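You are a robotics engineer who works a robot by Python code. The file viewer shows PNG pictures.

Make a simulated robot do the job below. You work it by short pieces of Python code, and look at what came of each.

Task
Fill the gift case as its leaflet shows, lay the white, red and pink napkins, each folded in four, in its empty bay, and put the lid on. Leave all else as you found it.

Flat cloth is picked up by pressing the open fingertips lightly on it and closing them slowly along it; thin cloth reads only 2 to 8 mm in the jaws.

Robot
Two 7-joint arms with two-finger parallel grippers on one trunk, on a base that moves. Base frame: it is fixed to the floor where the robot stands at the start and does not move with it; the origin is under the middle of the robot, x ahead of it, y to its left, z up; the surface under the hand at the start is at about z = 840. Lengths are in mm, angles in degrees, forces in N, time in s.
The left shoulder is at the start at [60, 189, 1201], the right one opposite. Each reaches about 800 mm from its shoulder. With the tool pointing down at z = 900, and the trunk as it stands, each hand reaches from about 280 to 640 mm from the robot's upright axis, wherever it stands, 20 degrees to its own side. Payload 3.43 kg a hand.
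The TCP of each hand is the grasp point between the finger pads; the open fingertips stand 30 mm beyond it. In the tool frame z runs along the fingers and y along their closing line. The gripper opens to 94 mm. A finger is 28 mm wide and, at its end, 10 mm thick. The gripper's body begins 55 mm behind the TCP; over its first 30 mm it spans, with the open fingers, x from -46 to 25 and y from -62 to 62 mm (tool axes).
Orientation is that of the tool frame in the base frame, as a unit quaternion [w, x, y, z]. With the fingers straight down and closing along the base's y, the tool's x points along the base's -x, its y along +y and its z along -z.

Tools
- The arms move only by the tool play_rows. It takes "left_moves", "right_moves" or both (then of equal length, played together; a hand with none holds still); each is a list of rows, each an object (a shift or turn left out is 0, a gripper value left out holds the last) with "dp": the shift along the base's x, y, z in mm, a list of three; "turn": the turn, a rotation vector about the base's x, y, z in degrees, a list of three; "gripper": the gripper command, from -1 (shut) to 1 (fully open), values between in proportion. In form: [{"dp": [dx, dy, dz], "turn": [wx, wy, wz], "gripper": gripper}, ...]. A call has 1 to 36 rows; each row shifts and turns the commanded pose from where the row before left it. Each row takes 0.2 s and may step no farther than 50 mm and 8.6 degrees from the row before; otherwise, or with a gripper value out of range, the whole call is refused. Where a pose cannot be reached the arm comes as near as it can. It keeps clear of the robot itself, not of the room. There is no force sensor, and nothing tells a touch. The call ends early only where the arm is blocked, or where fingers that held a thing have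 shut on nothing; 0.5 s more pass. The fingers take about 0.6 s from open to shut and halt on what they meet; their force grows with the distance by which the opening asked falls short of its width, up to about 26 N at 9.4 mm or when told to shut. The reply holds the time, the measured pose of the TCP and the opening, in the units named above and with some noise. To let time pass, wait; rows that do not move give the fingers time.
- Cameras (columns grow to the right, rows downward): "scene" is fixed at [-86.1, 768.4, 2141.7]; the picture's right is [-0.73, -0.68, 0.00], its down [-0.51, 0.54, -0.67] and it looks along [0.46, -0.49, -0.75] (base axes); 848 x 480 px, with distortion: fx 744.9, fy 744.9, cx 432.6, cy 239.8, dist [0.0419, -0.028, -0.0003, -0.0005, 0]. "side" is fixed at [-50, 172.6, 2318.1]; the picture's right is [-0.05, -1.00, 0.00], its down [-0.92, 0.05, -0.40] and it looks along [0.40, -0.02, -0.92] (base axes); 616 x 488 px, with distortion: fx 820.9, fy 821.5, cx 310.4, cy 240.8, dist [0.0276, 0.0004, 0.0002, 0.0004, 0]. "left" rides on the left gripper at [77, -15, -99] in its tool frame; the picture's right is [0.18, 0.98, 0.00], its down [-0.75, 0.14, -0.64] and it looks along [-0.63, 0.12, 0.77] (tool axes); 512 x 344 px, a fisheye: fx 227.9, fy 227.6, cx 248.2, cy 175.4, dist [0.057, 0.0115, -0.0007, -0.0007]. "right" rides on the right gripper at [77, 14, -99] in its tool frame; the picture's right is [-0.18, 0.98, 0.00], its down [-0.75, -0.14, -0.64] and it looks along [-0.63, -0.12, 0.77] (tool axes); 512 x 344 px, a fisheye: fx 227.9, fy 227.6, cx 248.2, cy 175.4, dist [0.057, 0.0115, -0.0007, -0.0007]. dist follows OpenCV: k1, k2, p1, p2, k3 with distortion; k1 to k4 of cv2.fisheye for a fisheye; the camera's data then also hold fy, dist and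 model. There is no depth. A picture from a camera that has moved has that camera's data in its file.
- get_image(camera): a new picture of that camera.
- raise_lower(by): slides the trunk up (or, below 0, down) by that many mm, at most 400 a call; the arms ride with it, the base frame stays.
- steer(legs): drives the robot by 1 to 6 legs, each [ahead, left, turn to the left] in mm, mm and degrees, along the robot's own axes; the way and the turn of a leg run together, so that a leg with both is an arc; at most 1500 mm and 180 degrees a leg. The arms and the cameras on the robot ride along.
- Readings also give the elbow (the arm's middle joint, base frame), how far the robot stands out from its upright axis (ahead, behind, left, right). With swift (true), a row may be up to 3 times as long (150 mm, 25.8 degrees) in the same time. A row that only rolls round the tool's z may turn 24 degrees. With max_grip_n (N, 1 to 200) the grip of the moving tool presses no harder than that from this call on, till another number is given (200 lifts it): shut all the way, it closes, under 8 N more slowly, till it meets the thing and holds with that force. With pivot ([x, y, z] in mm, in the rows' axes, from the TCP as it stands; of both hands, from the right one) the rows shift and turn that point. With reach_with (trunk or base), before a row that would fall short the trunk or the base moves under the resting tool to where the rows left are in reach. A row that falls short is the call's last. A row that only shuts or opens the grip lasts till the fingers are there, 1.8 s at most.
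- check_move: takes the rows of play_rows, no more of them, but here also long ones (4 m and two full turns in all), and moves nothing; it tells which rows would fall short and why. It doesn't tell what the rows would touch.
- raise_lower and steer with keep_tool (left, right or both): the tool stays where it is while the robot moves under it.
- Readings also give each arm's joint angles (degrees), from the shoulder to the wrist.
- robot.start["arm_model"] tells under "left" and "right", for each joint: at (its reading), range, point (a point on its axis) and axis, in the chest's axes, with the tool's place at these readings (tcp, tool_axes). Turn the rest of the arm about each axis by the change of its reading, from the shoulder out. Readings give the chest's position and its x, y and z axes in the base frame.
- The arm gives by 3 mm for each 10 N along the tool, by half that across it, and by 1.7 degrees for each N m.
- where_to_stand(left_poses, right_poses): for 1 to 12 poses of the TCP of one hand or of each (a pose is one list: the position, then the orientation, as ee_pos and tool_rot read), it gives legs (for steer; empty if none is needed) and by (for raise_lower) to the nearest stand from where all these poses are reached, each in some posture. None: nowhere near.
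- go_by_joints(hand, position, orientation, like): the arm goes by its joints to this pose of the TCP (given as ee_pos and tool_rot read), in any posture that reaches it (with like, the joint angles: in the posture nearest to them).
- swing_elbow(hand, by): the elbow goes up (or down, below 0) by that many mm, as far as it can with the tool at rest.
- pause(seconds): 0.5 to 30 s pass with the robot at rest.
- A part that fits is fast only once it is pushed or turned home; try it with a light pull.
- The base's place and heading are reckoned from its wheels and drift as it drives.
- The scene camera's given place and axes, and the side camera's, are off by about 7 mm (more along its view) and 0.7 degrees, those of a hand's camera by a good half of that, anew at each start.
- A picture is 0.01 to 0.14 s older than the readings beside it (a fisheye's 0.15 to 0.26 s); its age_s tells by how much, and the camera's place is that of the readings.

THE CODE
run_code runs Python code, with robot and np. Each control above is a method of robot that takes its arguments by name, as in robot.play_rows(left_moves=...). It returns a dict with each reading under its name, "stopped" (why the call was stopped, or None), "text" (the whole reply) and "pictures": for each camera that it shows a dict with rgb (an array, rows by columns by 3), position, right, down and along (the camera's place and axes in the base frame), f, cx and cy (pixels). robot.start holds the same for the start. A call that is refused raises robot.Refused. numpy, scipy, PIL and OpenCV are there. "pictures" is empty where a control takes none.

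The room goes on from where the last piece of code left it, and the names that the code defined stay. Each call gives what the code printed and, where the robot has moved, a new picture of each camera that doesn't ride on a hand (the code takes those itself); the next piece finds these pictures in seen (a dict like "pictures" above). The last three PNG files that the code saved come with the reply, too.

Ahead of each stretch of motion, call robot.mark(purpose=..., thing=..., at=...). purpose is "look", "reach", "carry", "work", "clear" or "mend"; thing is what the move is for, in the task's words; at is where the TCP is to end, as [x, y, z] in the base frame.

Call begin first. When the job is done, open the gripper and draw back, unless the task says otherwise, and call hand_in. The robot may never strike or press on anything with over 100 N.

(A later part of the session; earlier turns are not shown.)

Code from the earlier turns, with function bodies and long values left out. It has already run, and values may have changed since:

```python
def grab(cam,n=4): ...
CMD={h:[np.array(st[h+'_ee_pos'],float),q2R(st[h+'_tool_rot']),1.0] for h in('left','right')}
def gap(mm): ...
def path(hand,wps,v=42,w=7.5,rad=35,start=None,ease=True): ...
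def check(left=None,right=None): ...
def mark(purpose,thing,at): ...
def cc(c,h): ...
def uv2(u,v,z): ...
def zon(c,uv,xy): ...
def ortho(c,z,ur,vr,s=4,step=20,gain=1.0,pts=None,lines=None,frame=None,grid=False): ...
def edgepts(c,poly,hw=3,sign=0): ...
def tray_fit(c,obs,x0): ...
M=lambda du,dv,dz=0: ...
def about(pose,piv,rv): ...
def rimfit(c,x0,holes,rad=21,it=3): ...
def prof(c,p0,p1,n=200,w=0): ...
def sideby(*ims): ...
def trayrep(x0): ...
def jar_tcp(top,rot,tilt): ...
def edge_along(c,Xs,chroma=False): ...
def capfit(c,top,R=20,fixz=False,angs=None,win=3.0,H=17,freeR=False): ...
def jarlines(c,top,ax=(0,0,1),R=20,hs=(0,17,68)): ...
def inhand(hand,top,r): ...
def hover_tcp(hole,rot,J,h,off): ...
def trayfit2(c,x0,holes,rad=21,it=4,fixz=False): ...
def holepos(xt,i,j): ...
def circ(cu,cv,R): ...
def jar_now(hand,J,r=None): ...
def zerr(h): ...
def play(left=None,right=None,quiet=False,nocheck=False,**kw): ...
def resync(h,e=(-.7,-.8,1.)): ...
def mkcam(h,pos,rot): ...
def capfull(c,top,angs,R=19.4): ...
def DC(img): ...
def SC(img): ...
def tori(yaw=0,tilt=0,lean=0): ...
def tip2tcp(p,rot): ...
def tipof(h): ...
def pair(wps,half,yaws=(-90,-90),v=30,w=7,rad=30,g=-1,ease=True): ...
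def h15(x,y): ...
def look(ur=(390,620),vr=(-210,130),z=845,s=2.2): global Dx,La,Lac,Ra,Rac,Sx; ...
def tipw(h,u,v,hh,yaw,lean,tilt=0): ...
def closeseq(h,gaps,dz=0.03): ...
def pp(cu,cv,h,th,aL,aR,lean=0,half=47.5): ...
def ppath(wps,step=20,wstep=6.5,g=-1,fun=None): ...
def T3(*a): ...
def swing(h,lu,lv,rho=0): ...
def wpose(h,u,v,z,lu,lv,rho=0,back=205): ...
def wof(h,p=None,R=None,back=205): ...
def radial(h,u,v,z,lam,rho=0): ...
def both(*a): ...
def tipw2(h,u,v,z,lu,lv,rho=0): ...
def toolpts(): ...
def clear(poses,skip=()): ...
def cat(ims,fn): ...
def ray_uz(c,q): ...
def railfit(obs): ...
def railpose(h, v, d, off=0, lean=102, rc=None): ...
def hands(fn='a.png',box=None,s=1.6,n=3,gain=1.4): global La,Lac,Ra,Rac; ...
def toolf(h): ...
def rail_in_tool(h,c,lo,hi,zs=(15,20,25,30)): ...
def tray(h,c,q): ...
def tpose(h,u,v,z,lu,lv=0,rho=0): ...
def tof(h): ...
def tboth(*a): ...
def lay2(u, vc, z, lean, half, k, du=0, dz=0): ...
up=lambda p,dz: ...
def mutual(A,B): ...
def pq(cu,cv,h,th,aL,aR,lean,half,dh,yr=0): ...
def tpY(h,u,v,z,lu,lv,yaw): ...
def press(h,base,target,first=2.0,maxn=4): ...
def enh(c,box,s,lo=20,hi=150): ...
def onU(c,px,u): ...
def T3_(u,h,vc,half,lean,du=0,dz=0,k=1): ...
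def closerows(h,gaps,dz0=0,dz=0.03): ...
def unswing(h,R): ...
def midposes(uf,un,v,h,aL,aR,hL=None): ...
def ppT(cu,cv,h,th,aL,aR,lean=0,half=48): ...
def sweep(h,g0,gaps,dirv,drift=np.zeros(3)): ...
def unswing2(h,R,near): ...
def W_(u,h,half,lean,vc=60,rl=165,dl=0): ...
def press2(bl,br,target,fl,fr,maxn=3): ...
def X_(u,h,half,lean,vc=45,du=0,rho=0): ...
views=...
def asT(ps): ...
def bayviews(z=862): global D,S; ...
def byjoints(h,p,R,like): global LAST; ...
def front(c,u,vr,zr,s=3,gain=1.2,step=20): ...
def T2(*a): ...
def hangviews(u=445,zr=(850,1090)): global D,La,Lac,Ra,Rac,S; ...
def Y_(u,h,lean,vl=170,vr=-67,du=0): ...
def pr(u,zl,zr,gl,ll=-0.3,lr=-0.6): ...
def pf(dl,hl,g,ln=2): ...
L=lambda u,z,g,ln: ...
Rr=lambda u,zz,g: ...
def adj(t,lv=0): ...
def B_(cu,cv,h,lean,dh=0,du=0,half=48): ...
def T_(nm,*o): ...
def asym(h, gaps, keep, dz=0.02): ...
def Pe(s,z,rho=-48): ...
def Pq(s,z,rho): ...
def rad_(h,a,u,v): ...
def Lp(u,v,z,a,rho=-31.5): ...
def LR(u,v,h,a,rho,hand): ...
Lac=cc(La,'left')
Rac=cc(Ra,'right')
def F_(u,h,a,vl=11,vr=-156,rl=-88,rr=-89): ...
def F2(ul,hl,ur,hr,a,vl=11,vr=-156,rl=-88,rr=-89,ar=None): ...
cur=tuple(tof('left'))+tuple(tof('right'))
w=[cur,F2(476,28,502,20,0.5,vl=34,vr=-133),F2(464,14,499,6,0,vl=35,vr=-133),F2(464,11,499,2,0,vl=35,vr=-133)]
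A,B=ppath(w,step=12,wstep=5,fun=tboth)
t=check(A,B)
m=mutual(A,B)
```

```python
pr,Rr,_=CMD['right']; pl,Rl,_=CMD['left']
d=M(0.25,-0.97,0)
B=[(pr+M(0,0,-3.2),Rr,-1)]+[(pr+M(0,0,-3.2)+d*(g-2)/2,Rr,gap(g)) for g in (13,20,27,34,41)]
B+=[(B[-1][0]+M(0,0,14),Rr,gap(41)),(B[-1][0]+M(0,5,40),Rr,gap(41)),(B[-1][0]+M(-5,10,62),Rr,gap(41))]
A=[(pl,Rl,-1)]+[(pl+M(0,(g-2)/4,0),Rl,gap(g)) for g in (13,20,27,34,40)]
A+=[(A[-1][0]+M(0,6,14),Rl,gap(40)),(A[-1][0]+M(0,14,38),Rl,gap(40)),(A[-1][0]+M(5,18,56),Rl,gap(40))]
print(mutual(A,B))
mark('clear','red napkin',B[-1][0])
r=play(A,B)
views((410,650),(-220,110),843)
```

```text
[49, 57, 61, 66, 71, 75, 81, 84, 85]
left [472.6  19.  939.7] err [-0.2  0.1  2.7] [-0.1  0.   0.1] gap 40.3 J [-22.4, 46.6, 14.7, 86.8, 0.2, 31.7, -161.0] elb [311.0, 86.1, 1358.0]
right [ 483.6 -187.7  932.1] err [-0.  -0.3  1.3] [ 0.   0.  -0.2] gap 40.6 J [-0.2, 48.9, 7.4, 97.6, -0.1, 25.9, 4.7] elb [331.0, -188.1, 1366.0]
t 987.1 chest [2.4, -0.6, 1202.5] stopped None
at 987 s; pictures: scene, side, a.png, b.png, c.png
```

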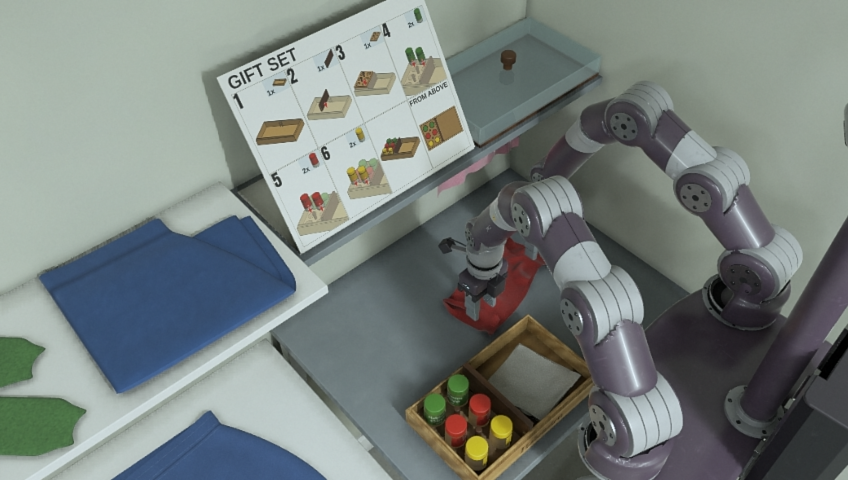

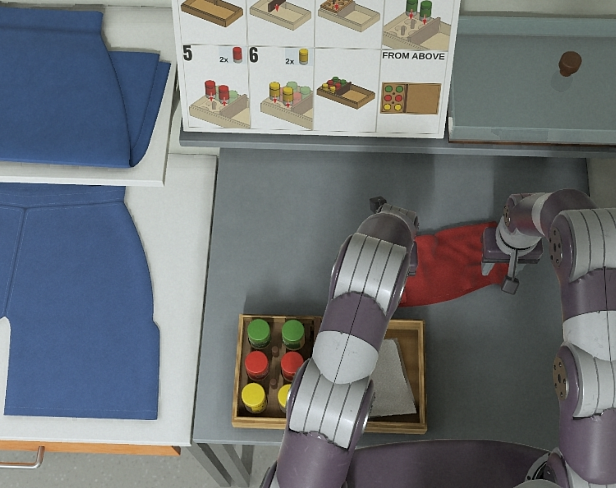

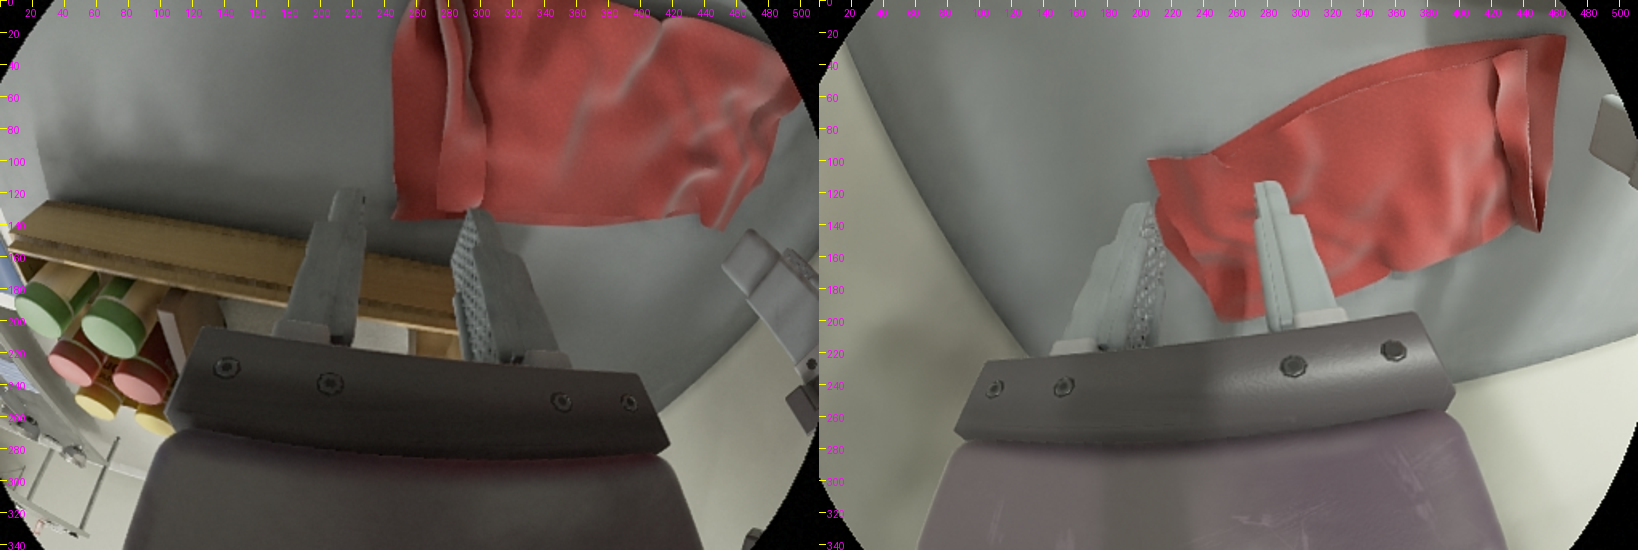

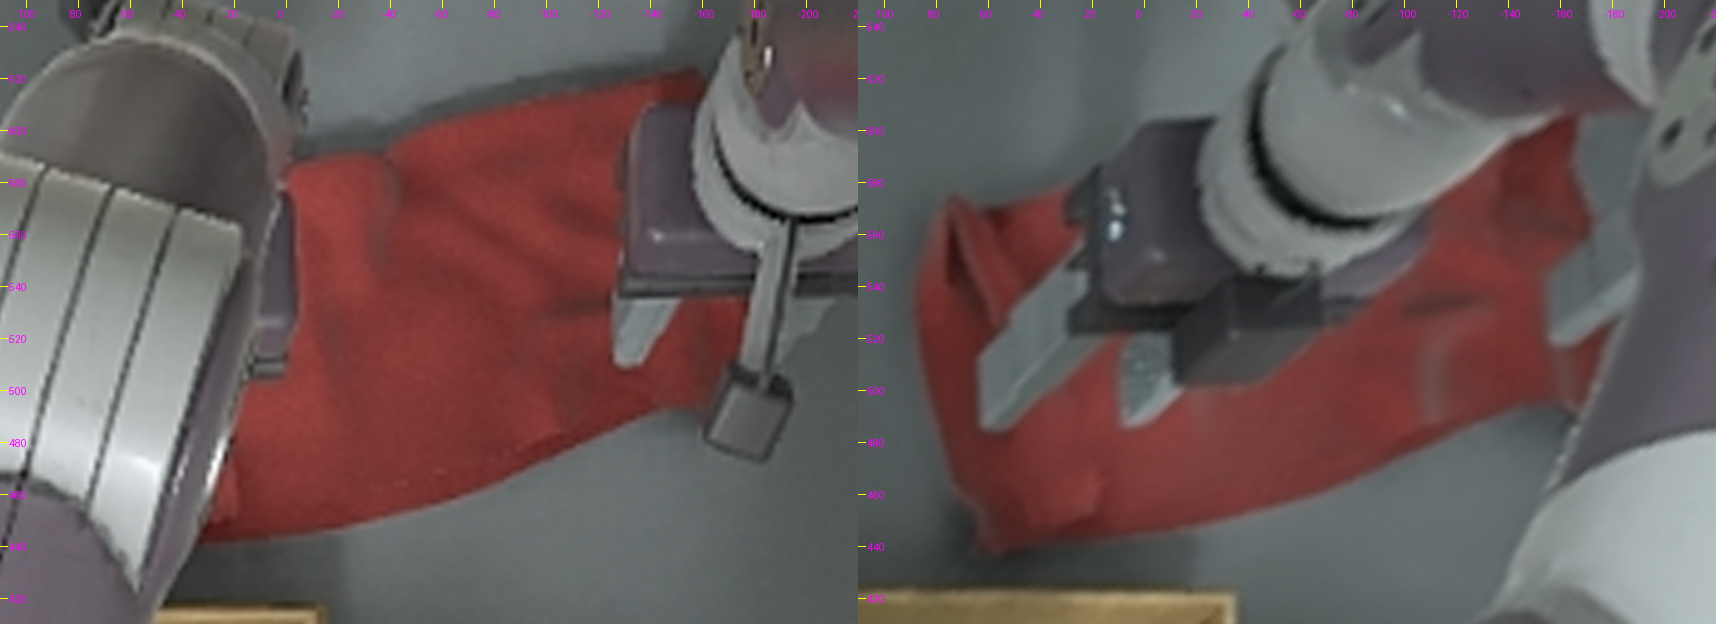

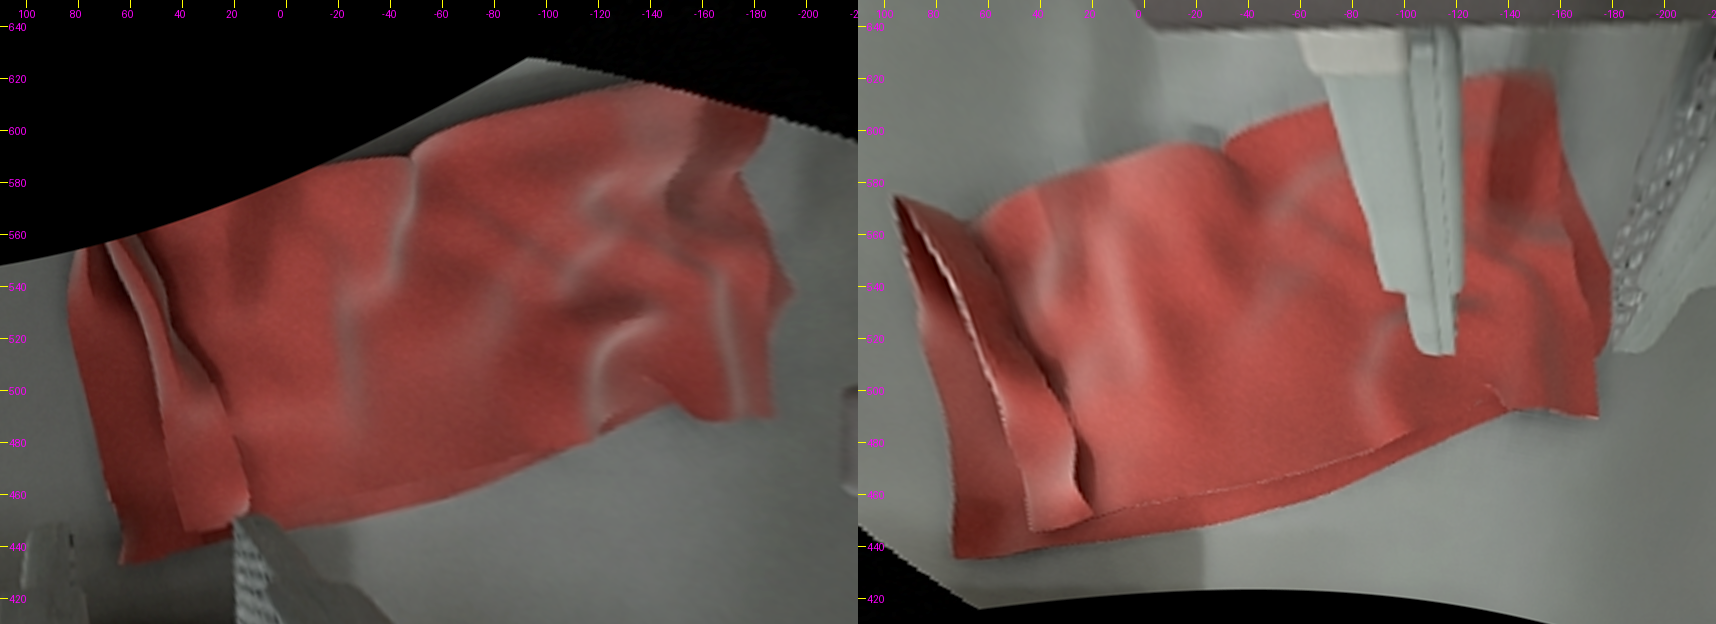

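```python
cur=tuple(tof('left'))+tuple(tof('right')); print(np.round(cur,1))
w=[cur,(495,130,908,2,0,-80, 480,-70,902,0,0,-86),(525,205,905,3,0,-72, 463,42,885,0,0,-80)]
A,B=ppath(w,step=36,wstep=6,g=gap(42),fun=tboth)
t=check(A,B); m=mutual(A,B); print(len(A),t,m,clear(A),clear(B))
if 'every row' in t and min(m)>=20:
    mark('reach','red napkin',B[-1][0])
    r=play(A,B)
    hands('a.png')
    cat([ortho(Rac,845,(415,600),(-20,120),s=5,gain=1.0,step=10),ortho(Lac,845,(415,600),(-20,120),s=5,gain=1.0,step=10)],'b.png')
```

```text
[ 469.    62.5  907.     0.     0.   -88.   498.9 -141.9  900.8    0.     0.   -89. ]
7 every row is in reach [88, 78, 71, 67, 48, 28, 21] {'shelf': (44, 3), 'leaflet': (59, 3), 'wshelf': (162, 6), 'wall': (350, 0), 'case': (53, 0), 'jars': (87, 1), 'table': (64, 6)} {'shelf': (52, 0), 'leaflet': (77, 3), 'wshelf': (322, 6), 'wall': (148, 0), 'case': (38, 6), 'jars': (103, 6), 'table': (45, 6)}
left [540.2 155.5 937. ] err [ 0.1 -0.3  2. ] [ 0.1  0.1 -0.1] gap 40.3 J [-4.1, 50.9, 13.1, 79.9, -0.1, 33.1, -163.2] elb [340.0, 169.1, 1341.9]
right [465.7  -1.2 916.1] err [ 0.8 -0.3  1.1] [ 0.1  0.2 -0.1] gap 40.6 J [-24.8, 53.9, 7.3, 90.0, 0.3, 28.9, 20.0] elb [318.0, -70.2, 1342.9]
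t 989.7 chest [2.8, 0.7, 1202.4] stopped None
at 990 s; pictures: scene, side, a.png, b.png
```

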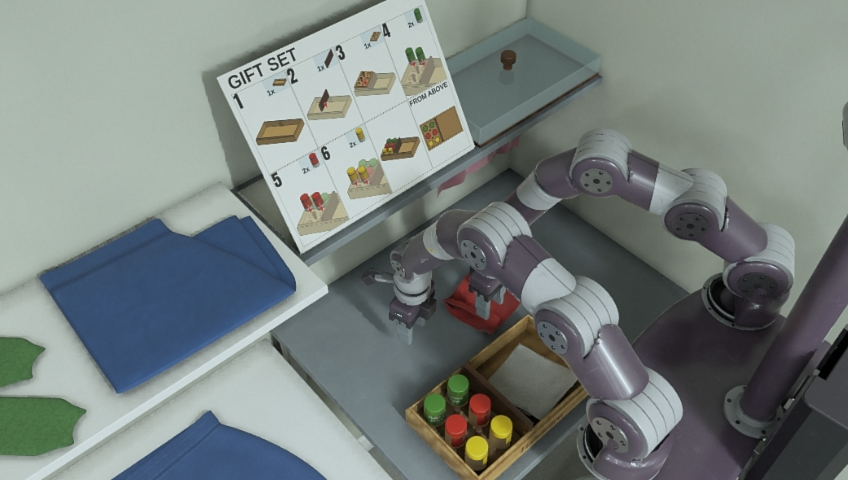

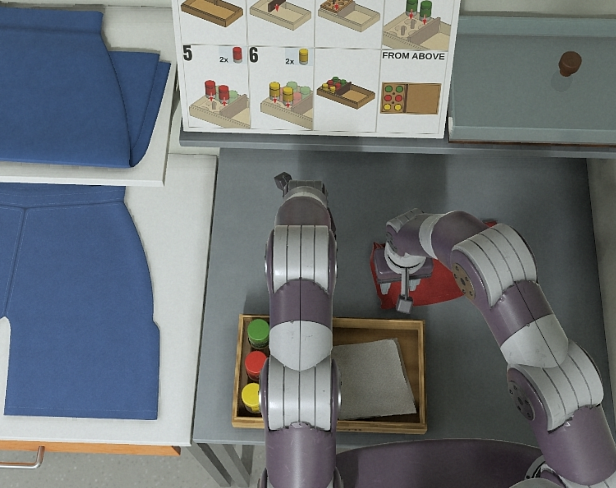

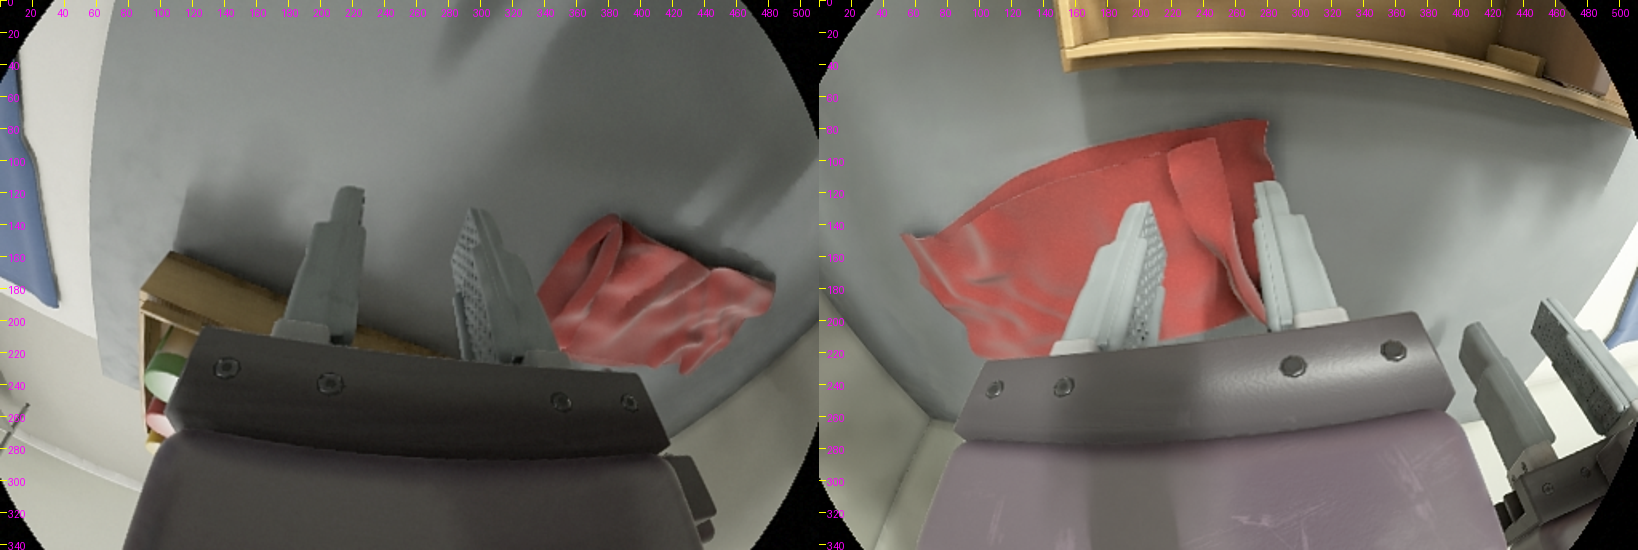

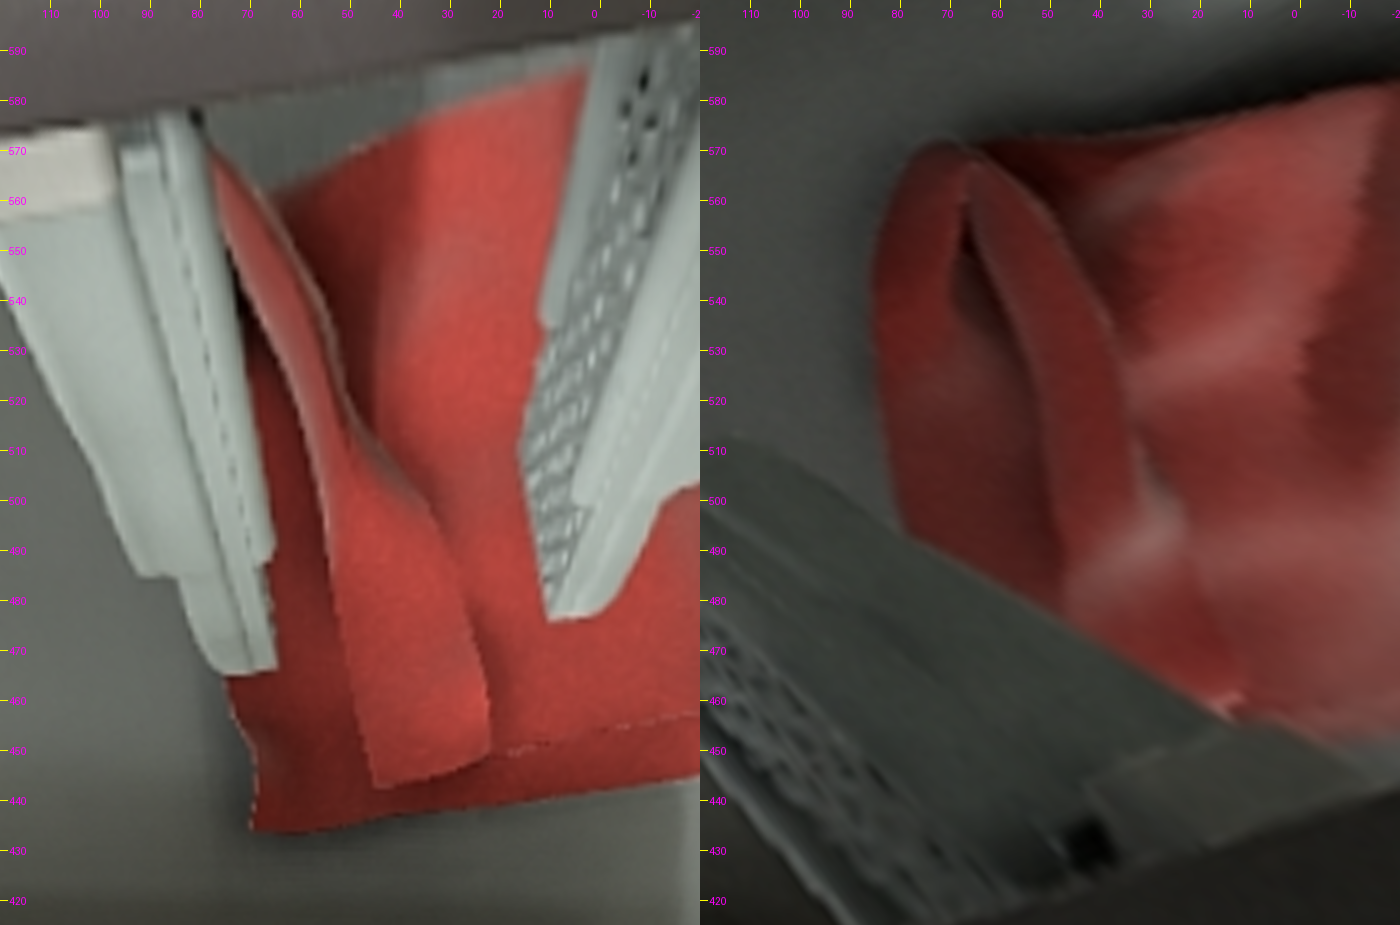

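```python
g=58; e2=np.array([-0.174,0.985])
def Pp(s,z):  # inner pad at s along e2 from (470,12)
    q=np.array([470,12.])+e2*(s+g/2); return (*tpose('right',q[0],q[1],z,0,0,-80),gap(g))
B=[Pp(0,868),Pp(0,851),Pp(2,843.6),Pp(12,843.4),Pp(22,843.6),Pp(31,844),Pp(38,844.5),Pp(36,854),Pp(26,866)]
print(mutual([tuple(CMD['left'])],B))
mark('work','red napkin',B[-3][0])
r=play(None,B)
hands('a.png')
cat([ortho(Rac,845,(415,600),(-20,120),s=5,gain=1.0,step=10),ortho(Lac,845,(415,600),(-20,120),s=5,gain=1.0,step=10)],'b.png')
```

```text
[23, 23, 23, 15, 10, 13, 18, 14, 8]
left [540.3 155.  937.2] err [ 0.2 -0.8  2.2] [ 0.1  0.1 -0.1] gap 40.3 J [-4.1, 50.9, 13.1, 79.8, -0.1, 33.2, -163.2] elb [339.9, 169.0, 1340.9]
right [464.7  22.9 896.6] err [ 0.1 -0.5  0.6] [ 0.2  0.4 -0.1] gap 57.8 J [-27.6, 57.7, 7.5, 85.6, 0.4, 29.3, 22.7] elb [319.9, -53.1, 1323.1]
t 991.9 chest [2.7, 0.5, 1202.4] stopped None
at 992 s; pictures: scene, side, a.png, b.png
```

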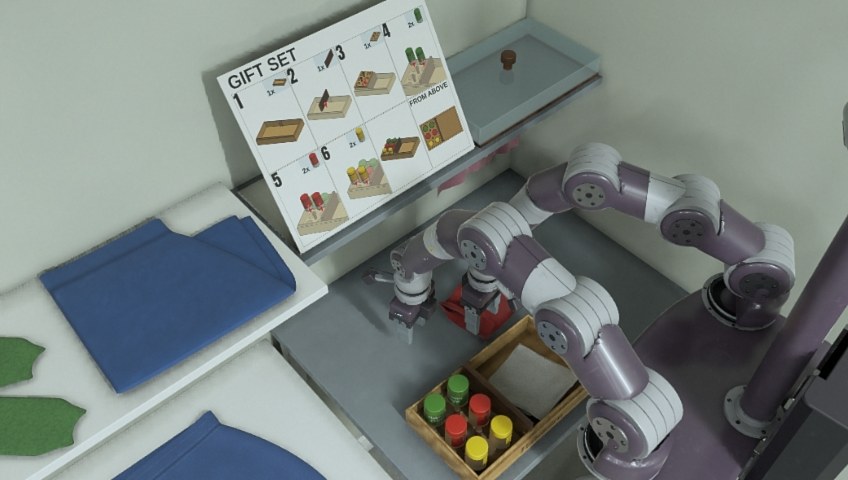

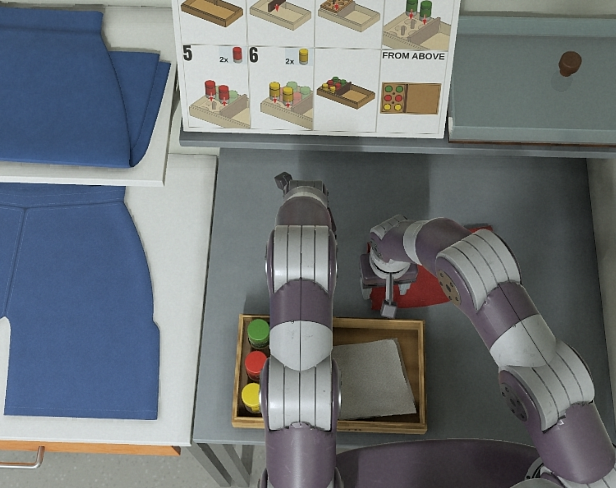

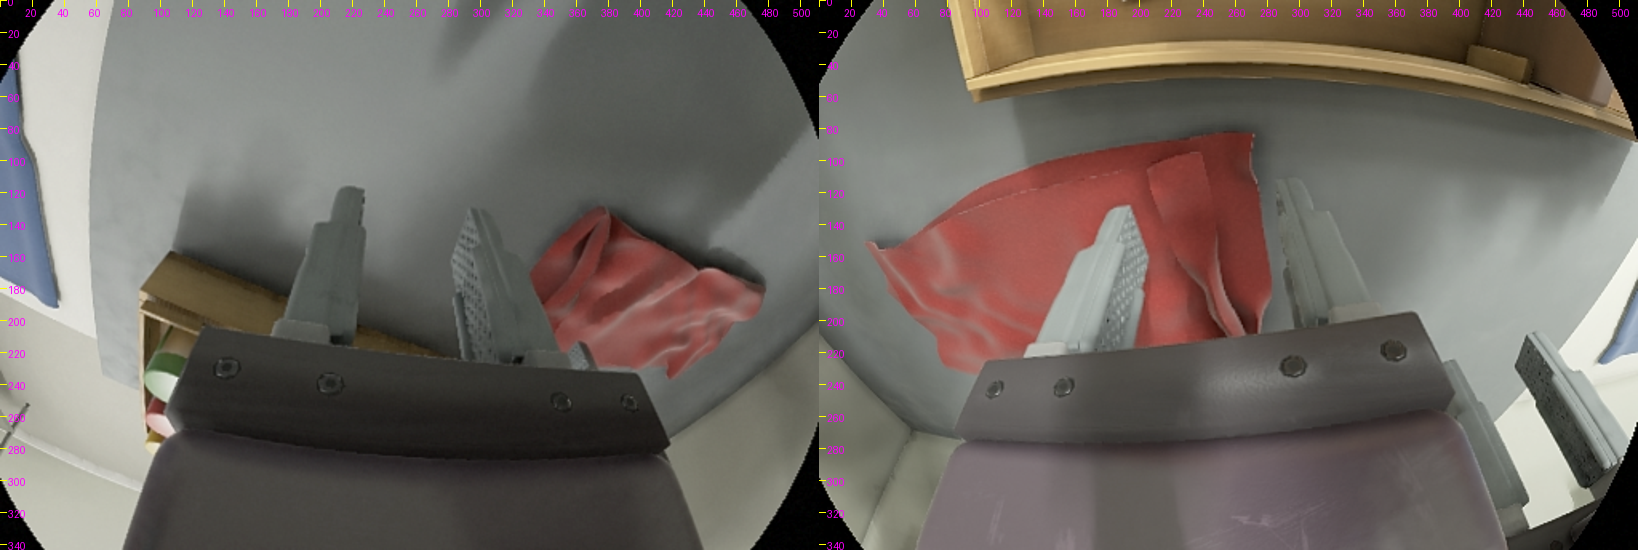

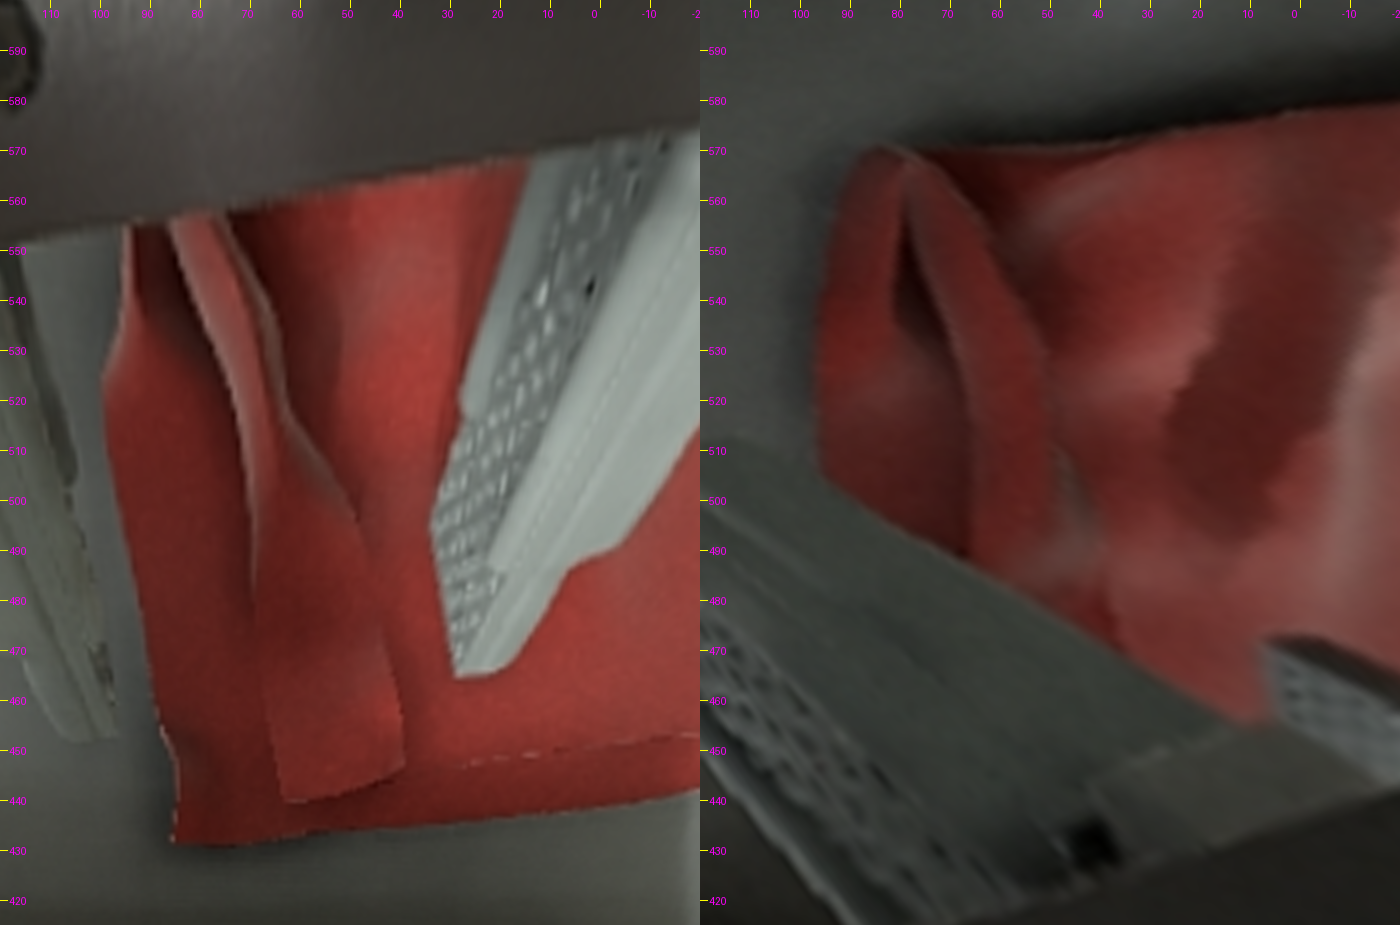

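```python
e2=np.array([-0.14,0.99])
def Pp(g,z):  # inner pad fixed at (463,35)
    q=np.array([463,35.])+e2*(g/2); return (*tpose('right',q[0],q[1],z,0,0,-82),gap(g))
B=[Pp(30,860),Pp(21,849),Pp(21,842.5),Pp(21,838.6)]+[Pp(g,838.6) for g in (26,31,36,41,45)]+[Pp(45,848),Pp(45,862)]
m=mutual([tuple(CMD['left'])],B); print(m)
if min(m)>=14:
    mark('work','red napkin',B[-3][0])
    r=play(None,B,max_grip_n=25)
    hands('a.png')
    cat([ortho(Rac,845,(415,600),(-20,120),s=5,gain=1.0,step=10),ortho(Lac,845,(415,600),(-20,120),s=5,gain=1.0,step=10)],'b.png')
```

```text
[16, 19, 22, 24, 22, 20, 19, 17, 16, 9, 11]
at 992 s; pictures: none, as the robot has not moved
```

```python
q,R,_=Pp(45,838.6)
B=[Pp(30,860),Pp(21,849),Pp(21,842.5),Pp(21,838.6)]+[Pp(g,838.6) for g in (26,31,36,41,45)]+[(q+M(-4,-1,7),R,gap(45)),(q+M(-7,-8,22),R,gap(45))]
m=mutual([tuple(CMD['left'])],B); print(m)
if min(m)>=14:
    mark('work','red napkin',B[-3][0])
    r=play(None,B,max_grip_n=25)
    hands('a.png')
    cat([ortho(Rac,845,(415,600),(-20,120),s=5,gain=1.0,step=10),ortho(Lac,845,(415,600),(-20,120),s=5,gain=1.0,step=10)],'b.png')
```

```text
[16, 19, 22, 24, 22, 20, 19, 17, 16, 12, 17]
at 992 s; pictures: none, as the robot has not moved
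```

```python
mark('work','red napkin',B[-3][0])
r=play(None,B,max_grip_n=25)
hands('a.png')
cat([ortho(Rac,845,(415,600),(-20,120),s=5,gain=1.0,step=10),ortho(Lac,845,(415,600),(-20,120),s=5,gain=1.0,step=10)],'b.png')
```

```text
left [540.1 155.1 937.4] err [-0.  -0.7  2.4] [ 0.1  0.1 -0.1] gap 40.3 J [-4.1, 50.9, 13.1, 79.8, -0.1, 33.2, -163.2] elb [339.9, 169.0, 1340.9]
right [455.8   6.7 891.4] err [ 0.3 -0.5  0.8] [0.2 0.1 0.2] gap 44.6 J [-26.3, 55.9, 9.7, 88.6, 0.4, 25.8, 23.1] elb [320.0, -60.1, 1326.0]
t 994.5 chest [2.3, 0.5, 1202.4] stopped None
at 995 s; pictures: scene, side, a.png, b.png
```

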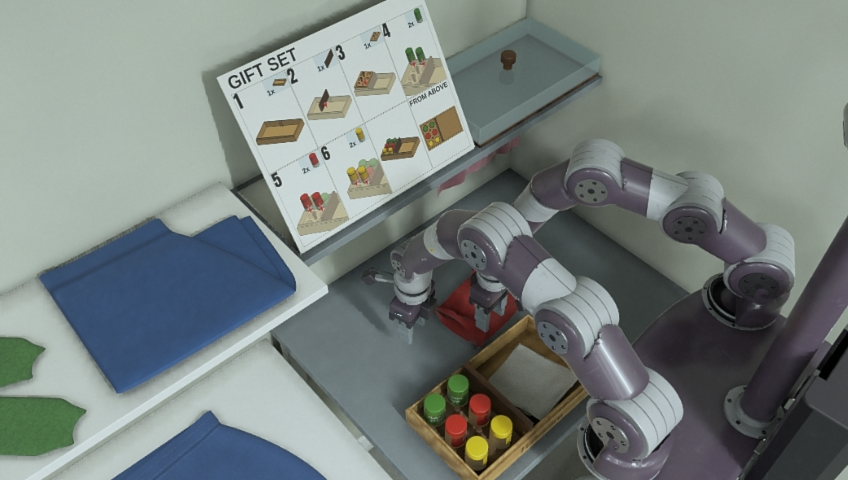

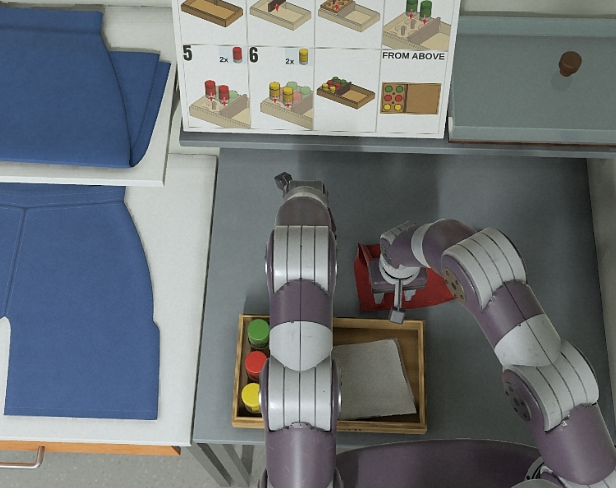

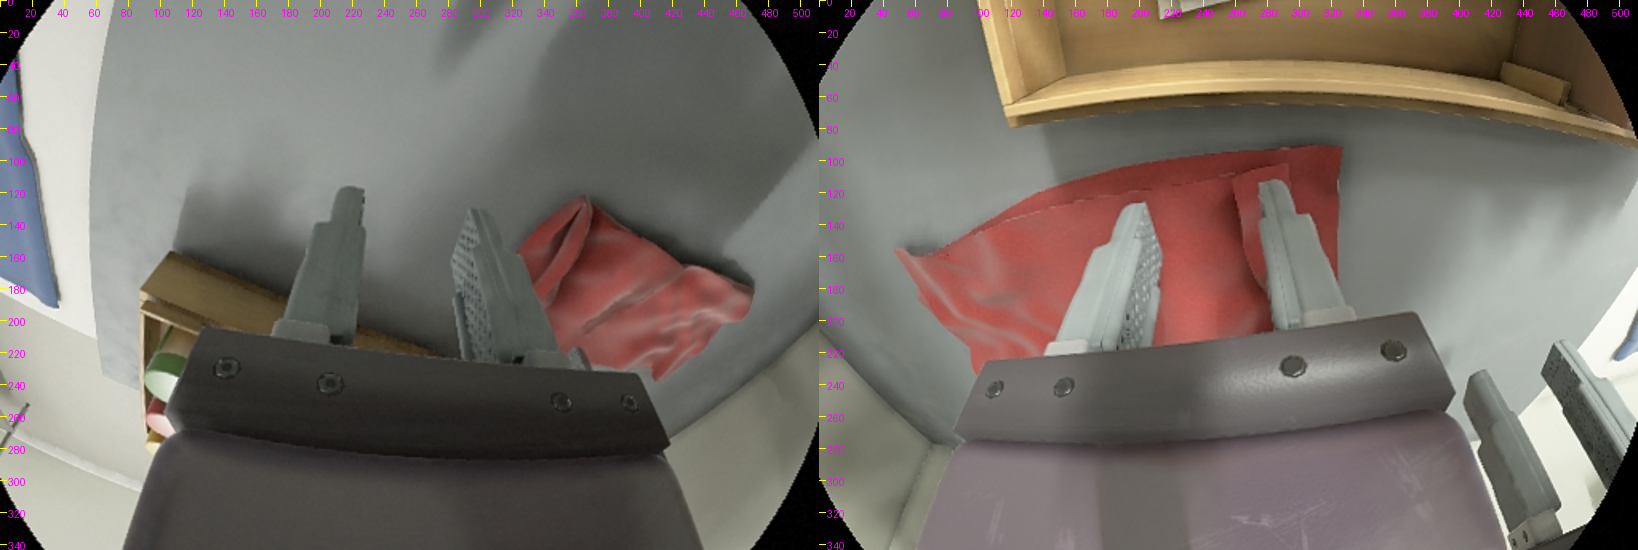

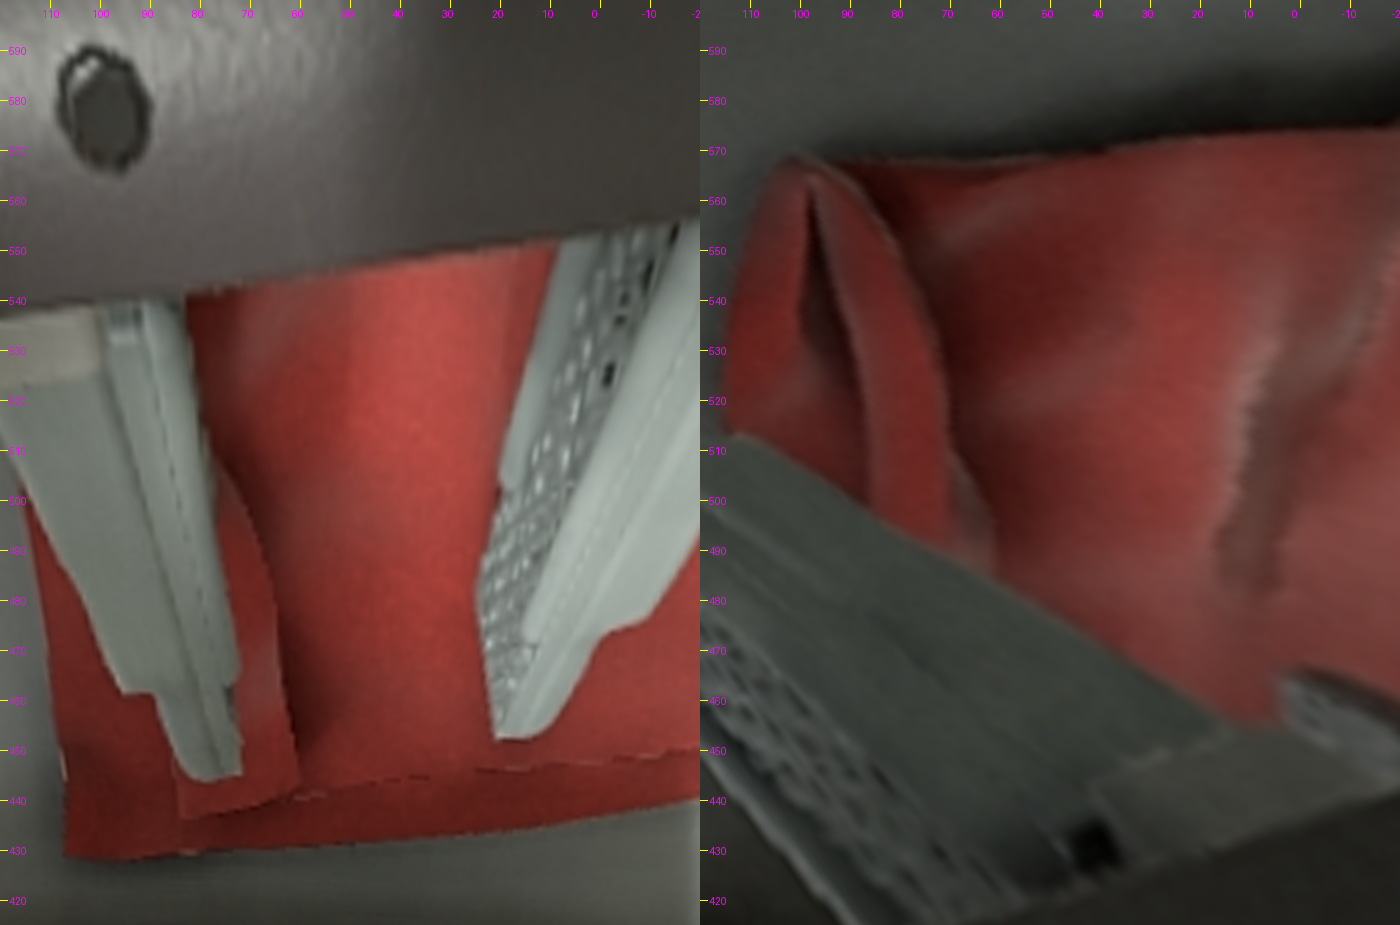

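```python
p,R=tpose('right',462,-14,890,0,0,-82)
B=path('right',[(p,R,gap(36))],v=30)
mark('reach','red napkin',p)
r=play(None,B)
S=SC(grab('scene',5)); D=DC(grab('side',5)); hands('a.png')
cat([ortho(Rac,845,(410,640),(-170,140),s=3,gain=1.0,step=20),ortho(Lac,845,(410,640),(-170,140),s=3,gain=1.2,step=20)],'b.png')
cat([ortho(D,845,(410,640),(-170,140),s=3,gain=1.2,step=20),ortho(S,845,(410,640),(-170,140),s=3,gain=1.2,step=20)],'c.png')
```

```text
left [540.5 155.  937.2] err [ 0.4 -0.8  2.2] [ 0.1  0.1 -0.1] gap 40.3 J [-4.1, 50.9, 13.1, 79.8, -0.1, 33.2, -163.2] elb [339.9, 169.0, 1340.9]
right [459.2 -57.3 921. ] err [ 0.5 -0.7  1. ] [0.2 0.3 0. ] gap 37.4 J [-18.2, 48.5, 11.2, 95.5, 0.5, 24.9, 15.0] elb [320.2, -102.8, 1357.9]
t 995.8 chest [2.8, 0.5, 1202.4] stopped None
at 996 s; pictures: scene, side, a.png, b.png, c.png
```

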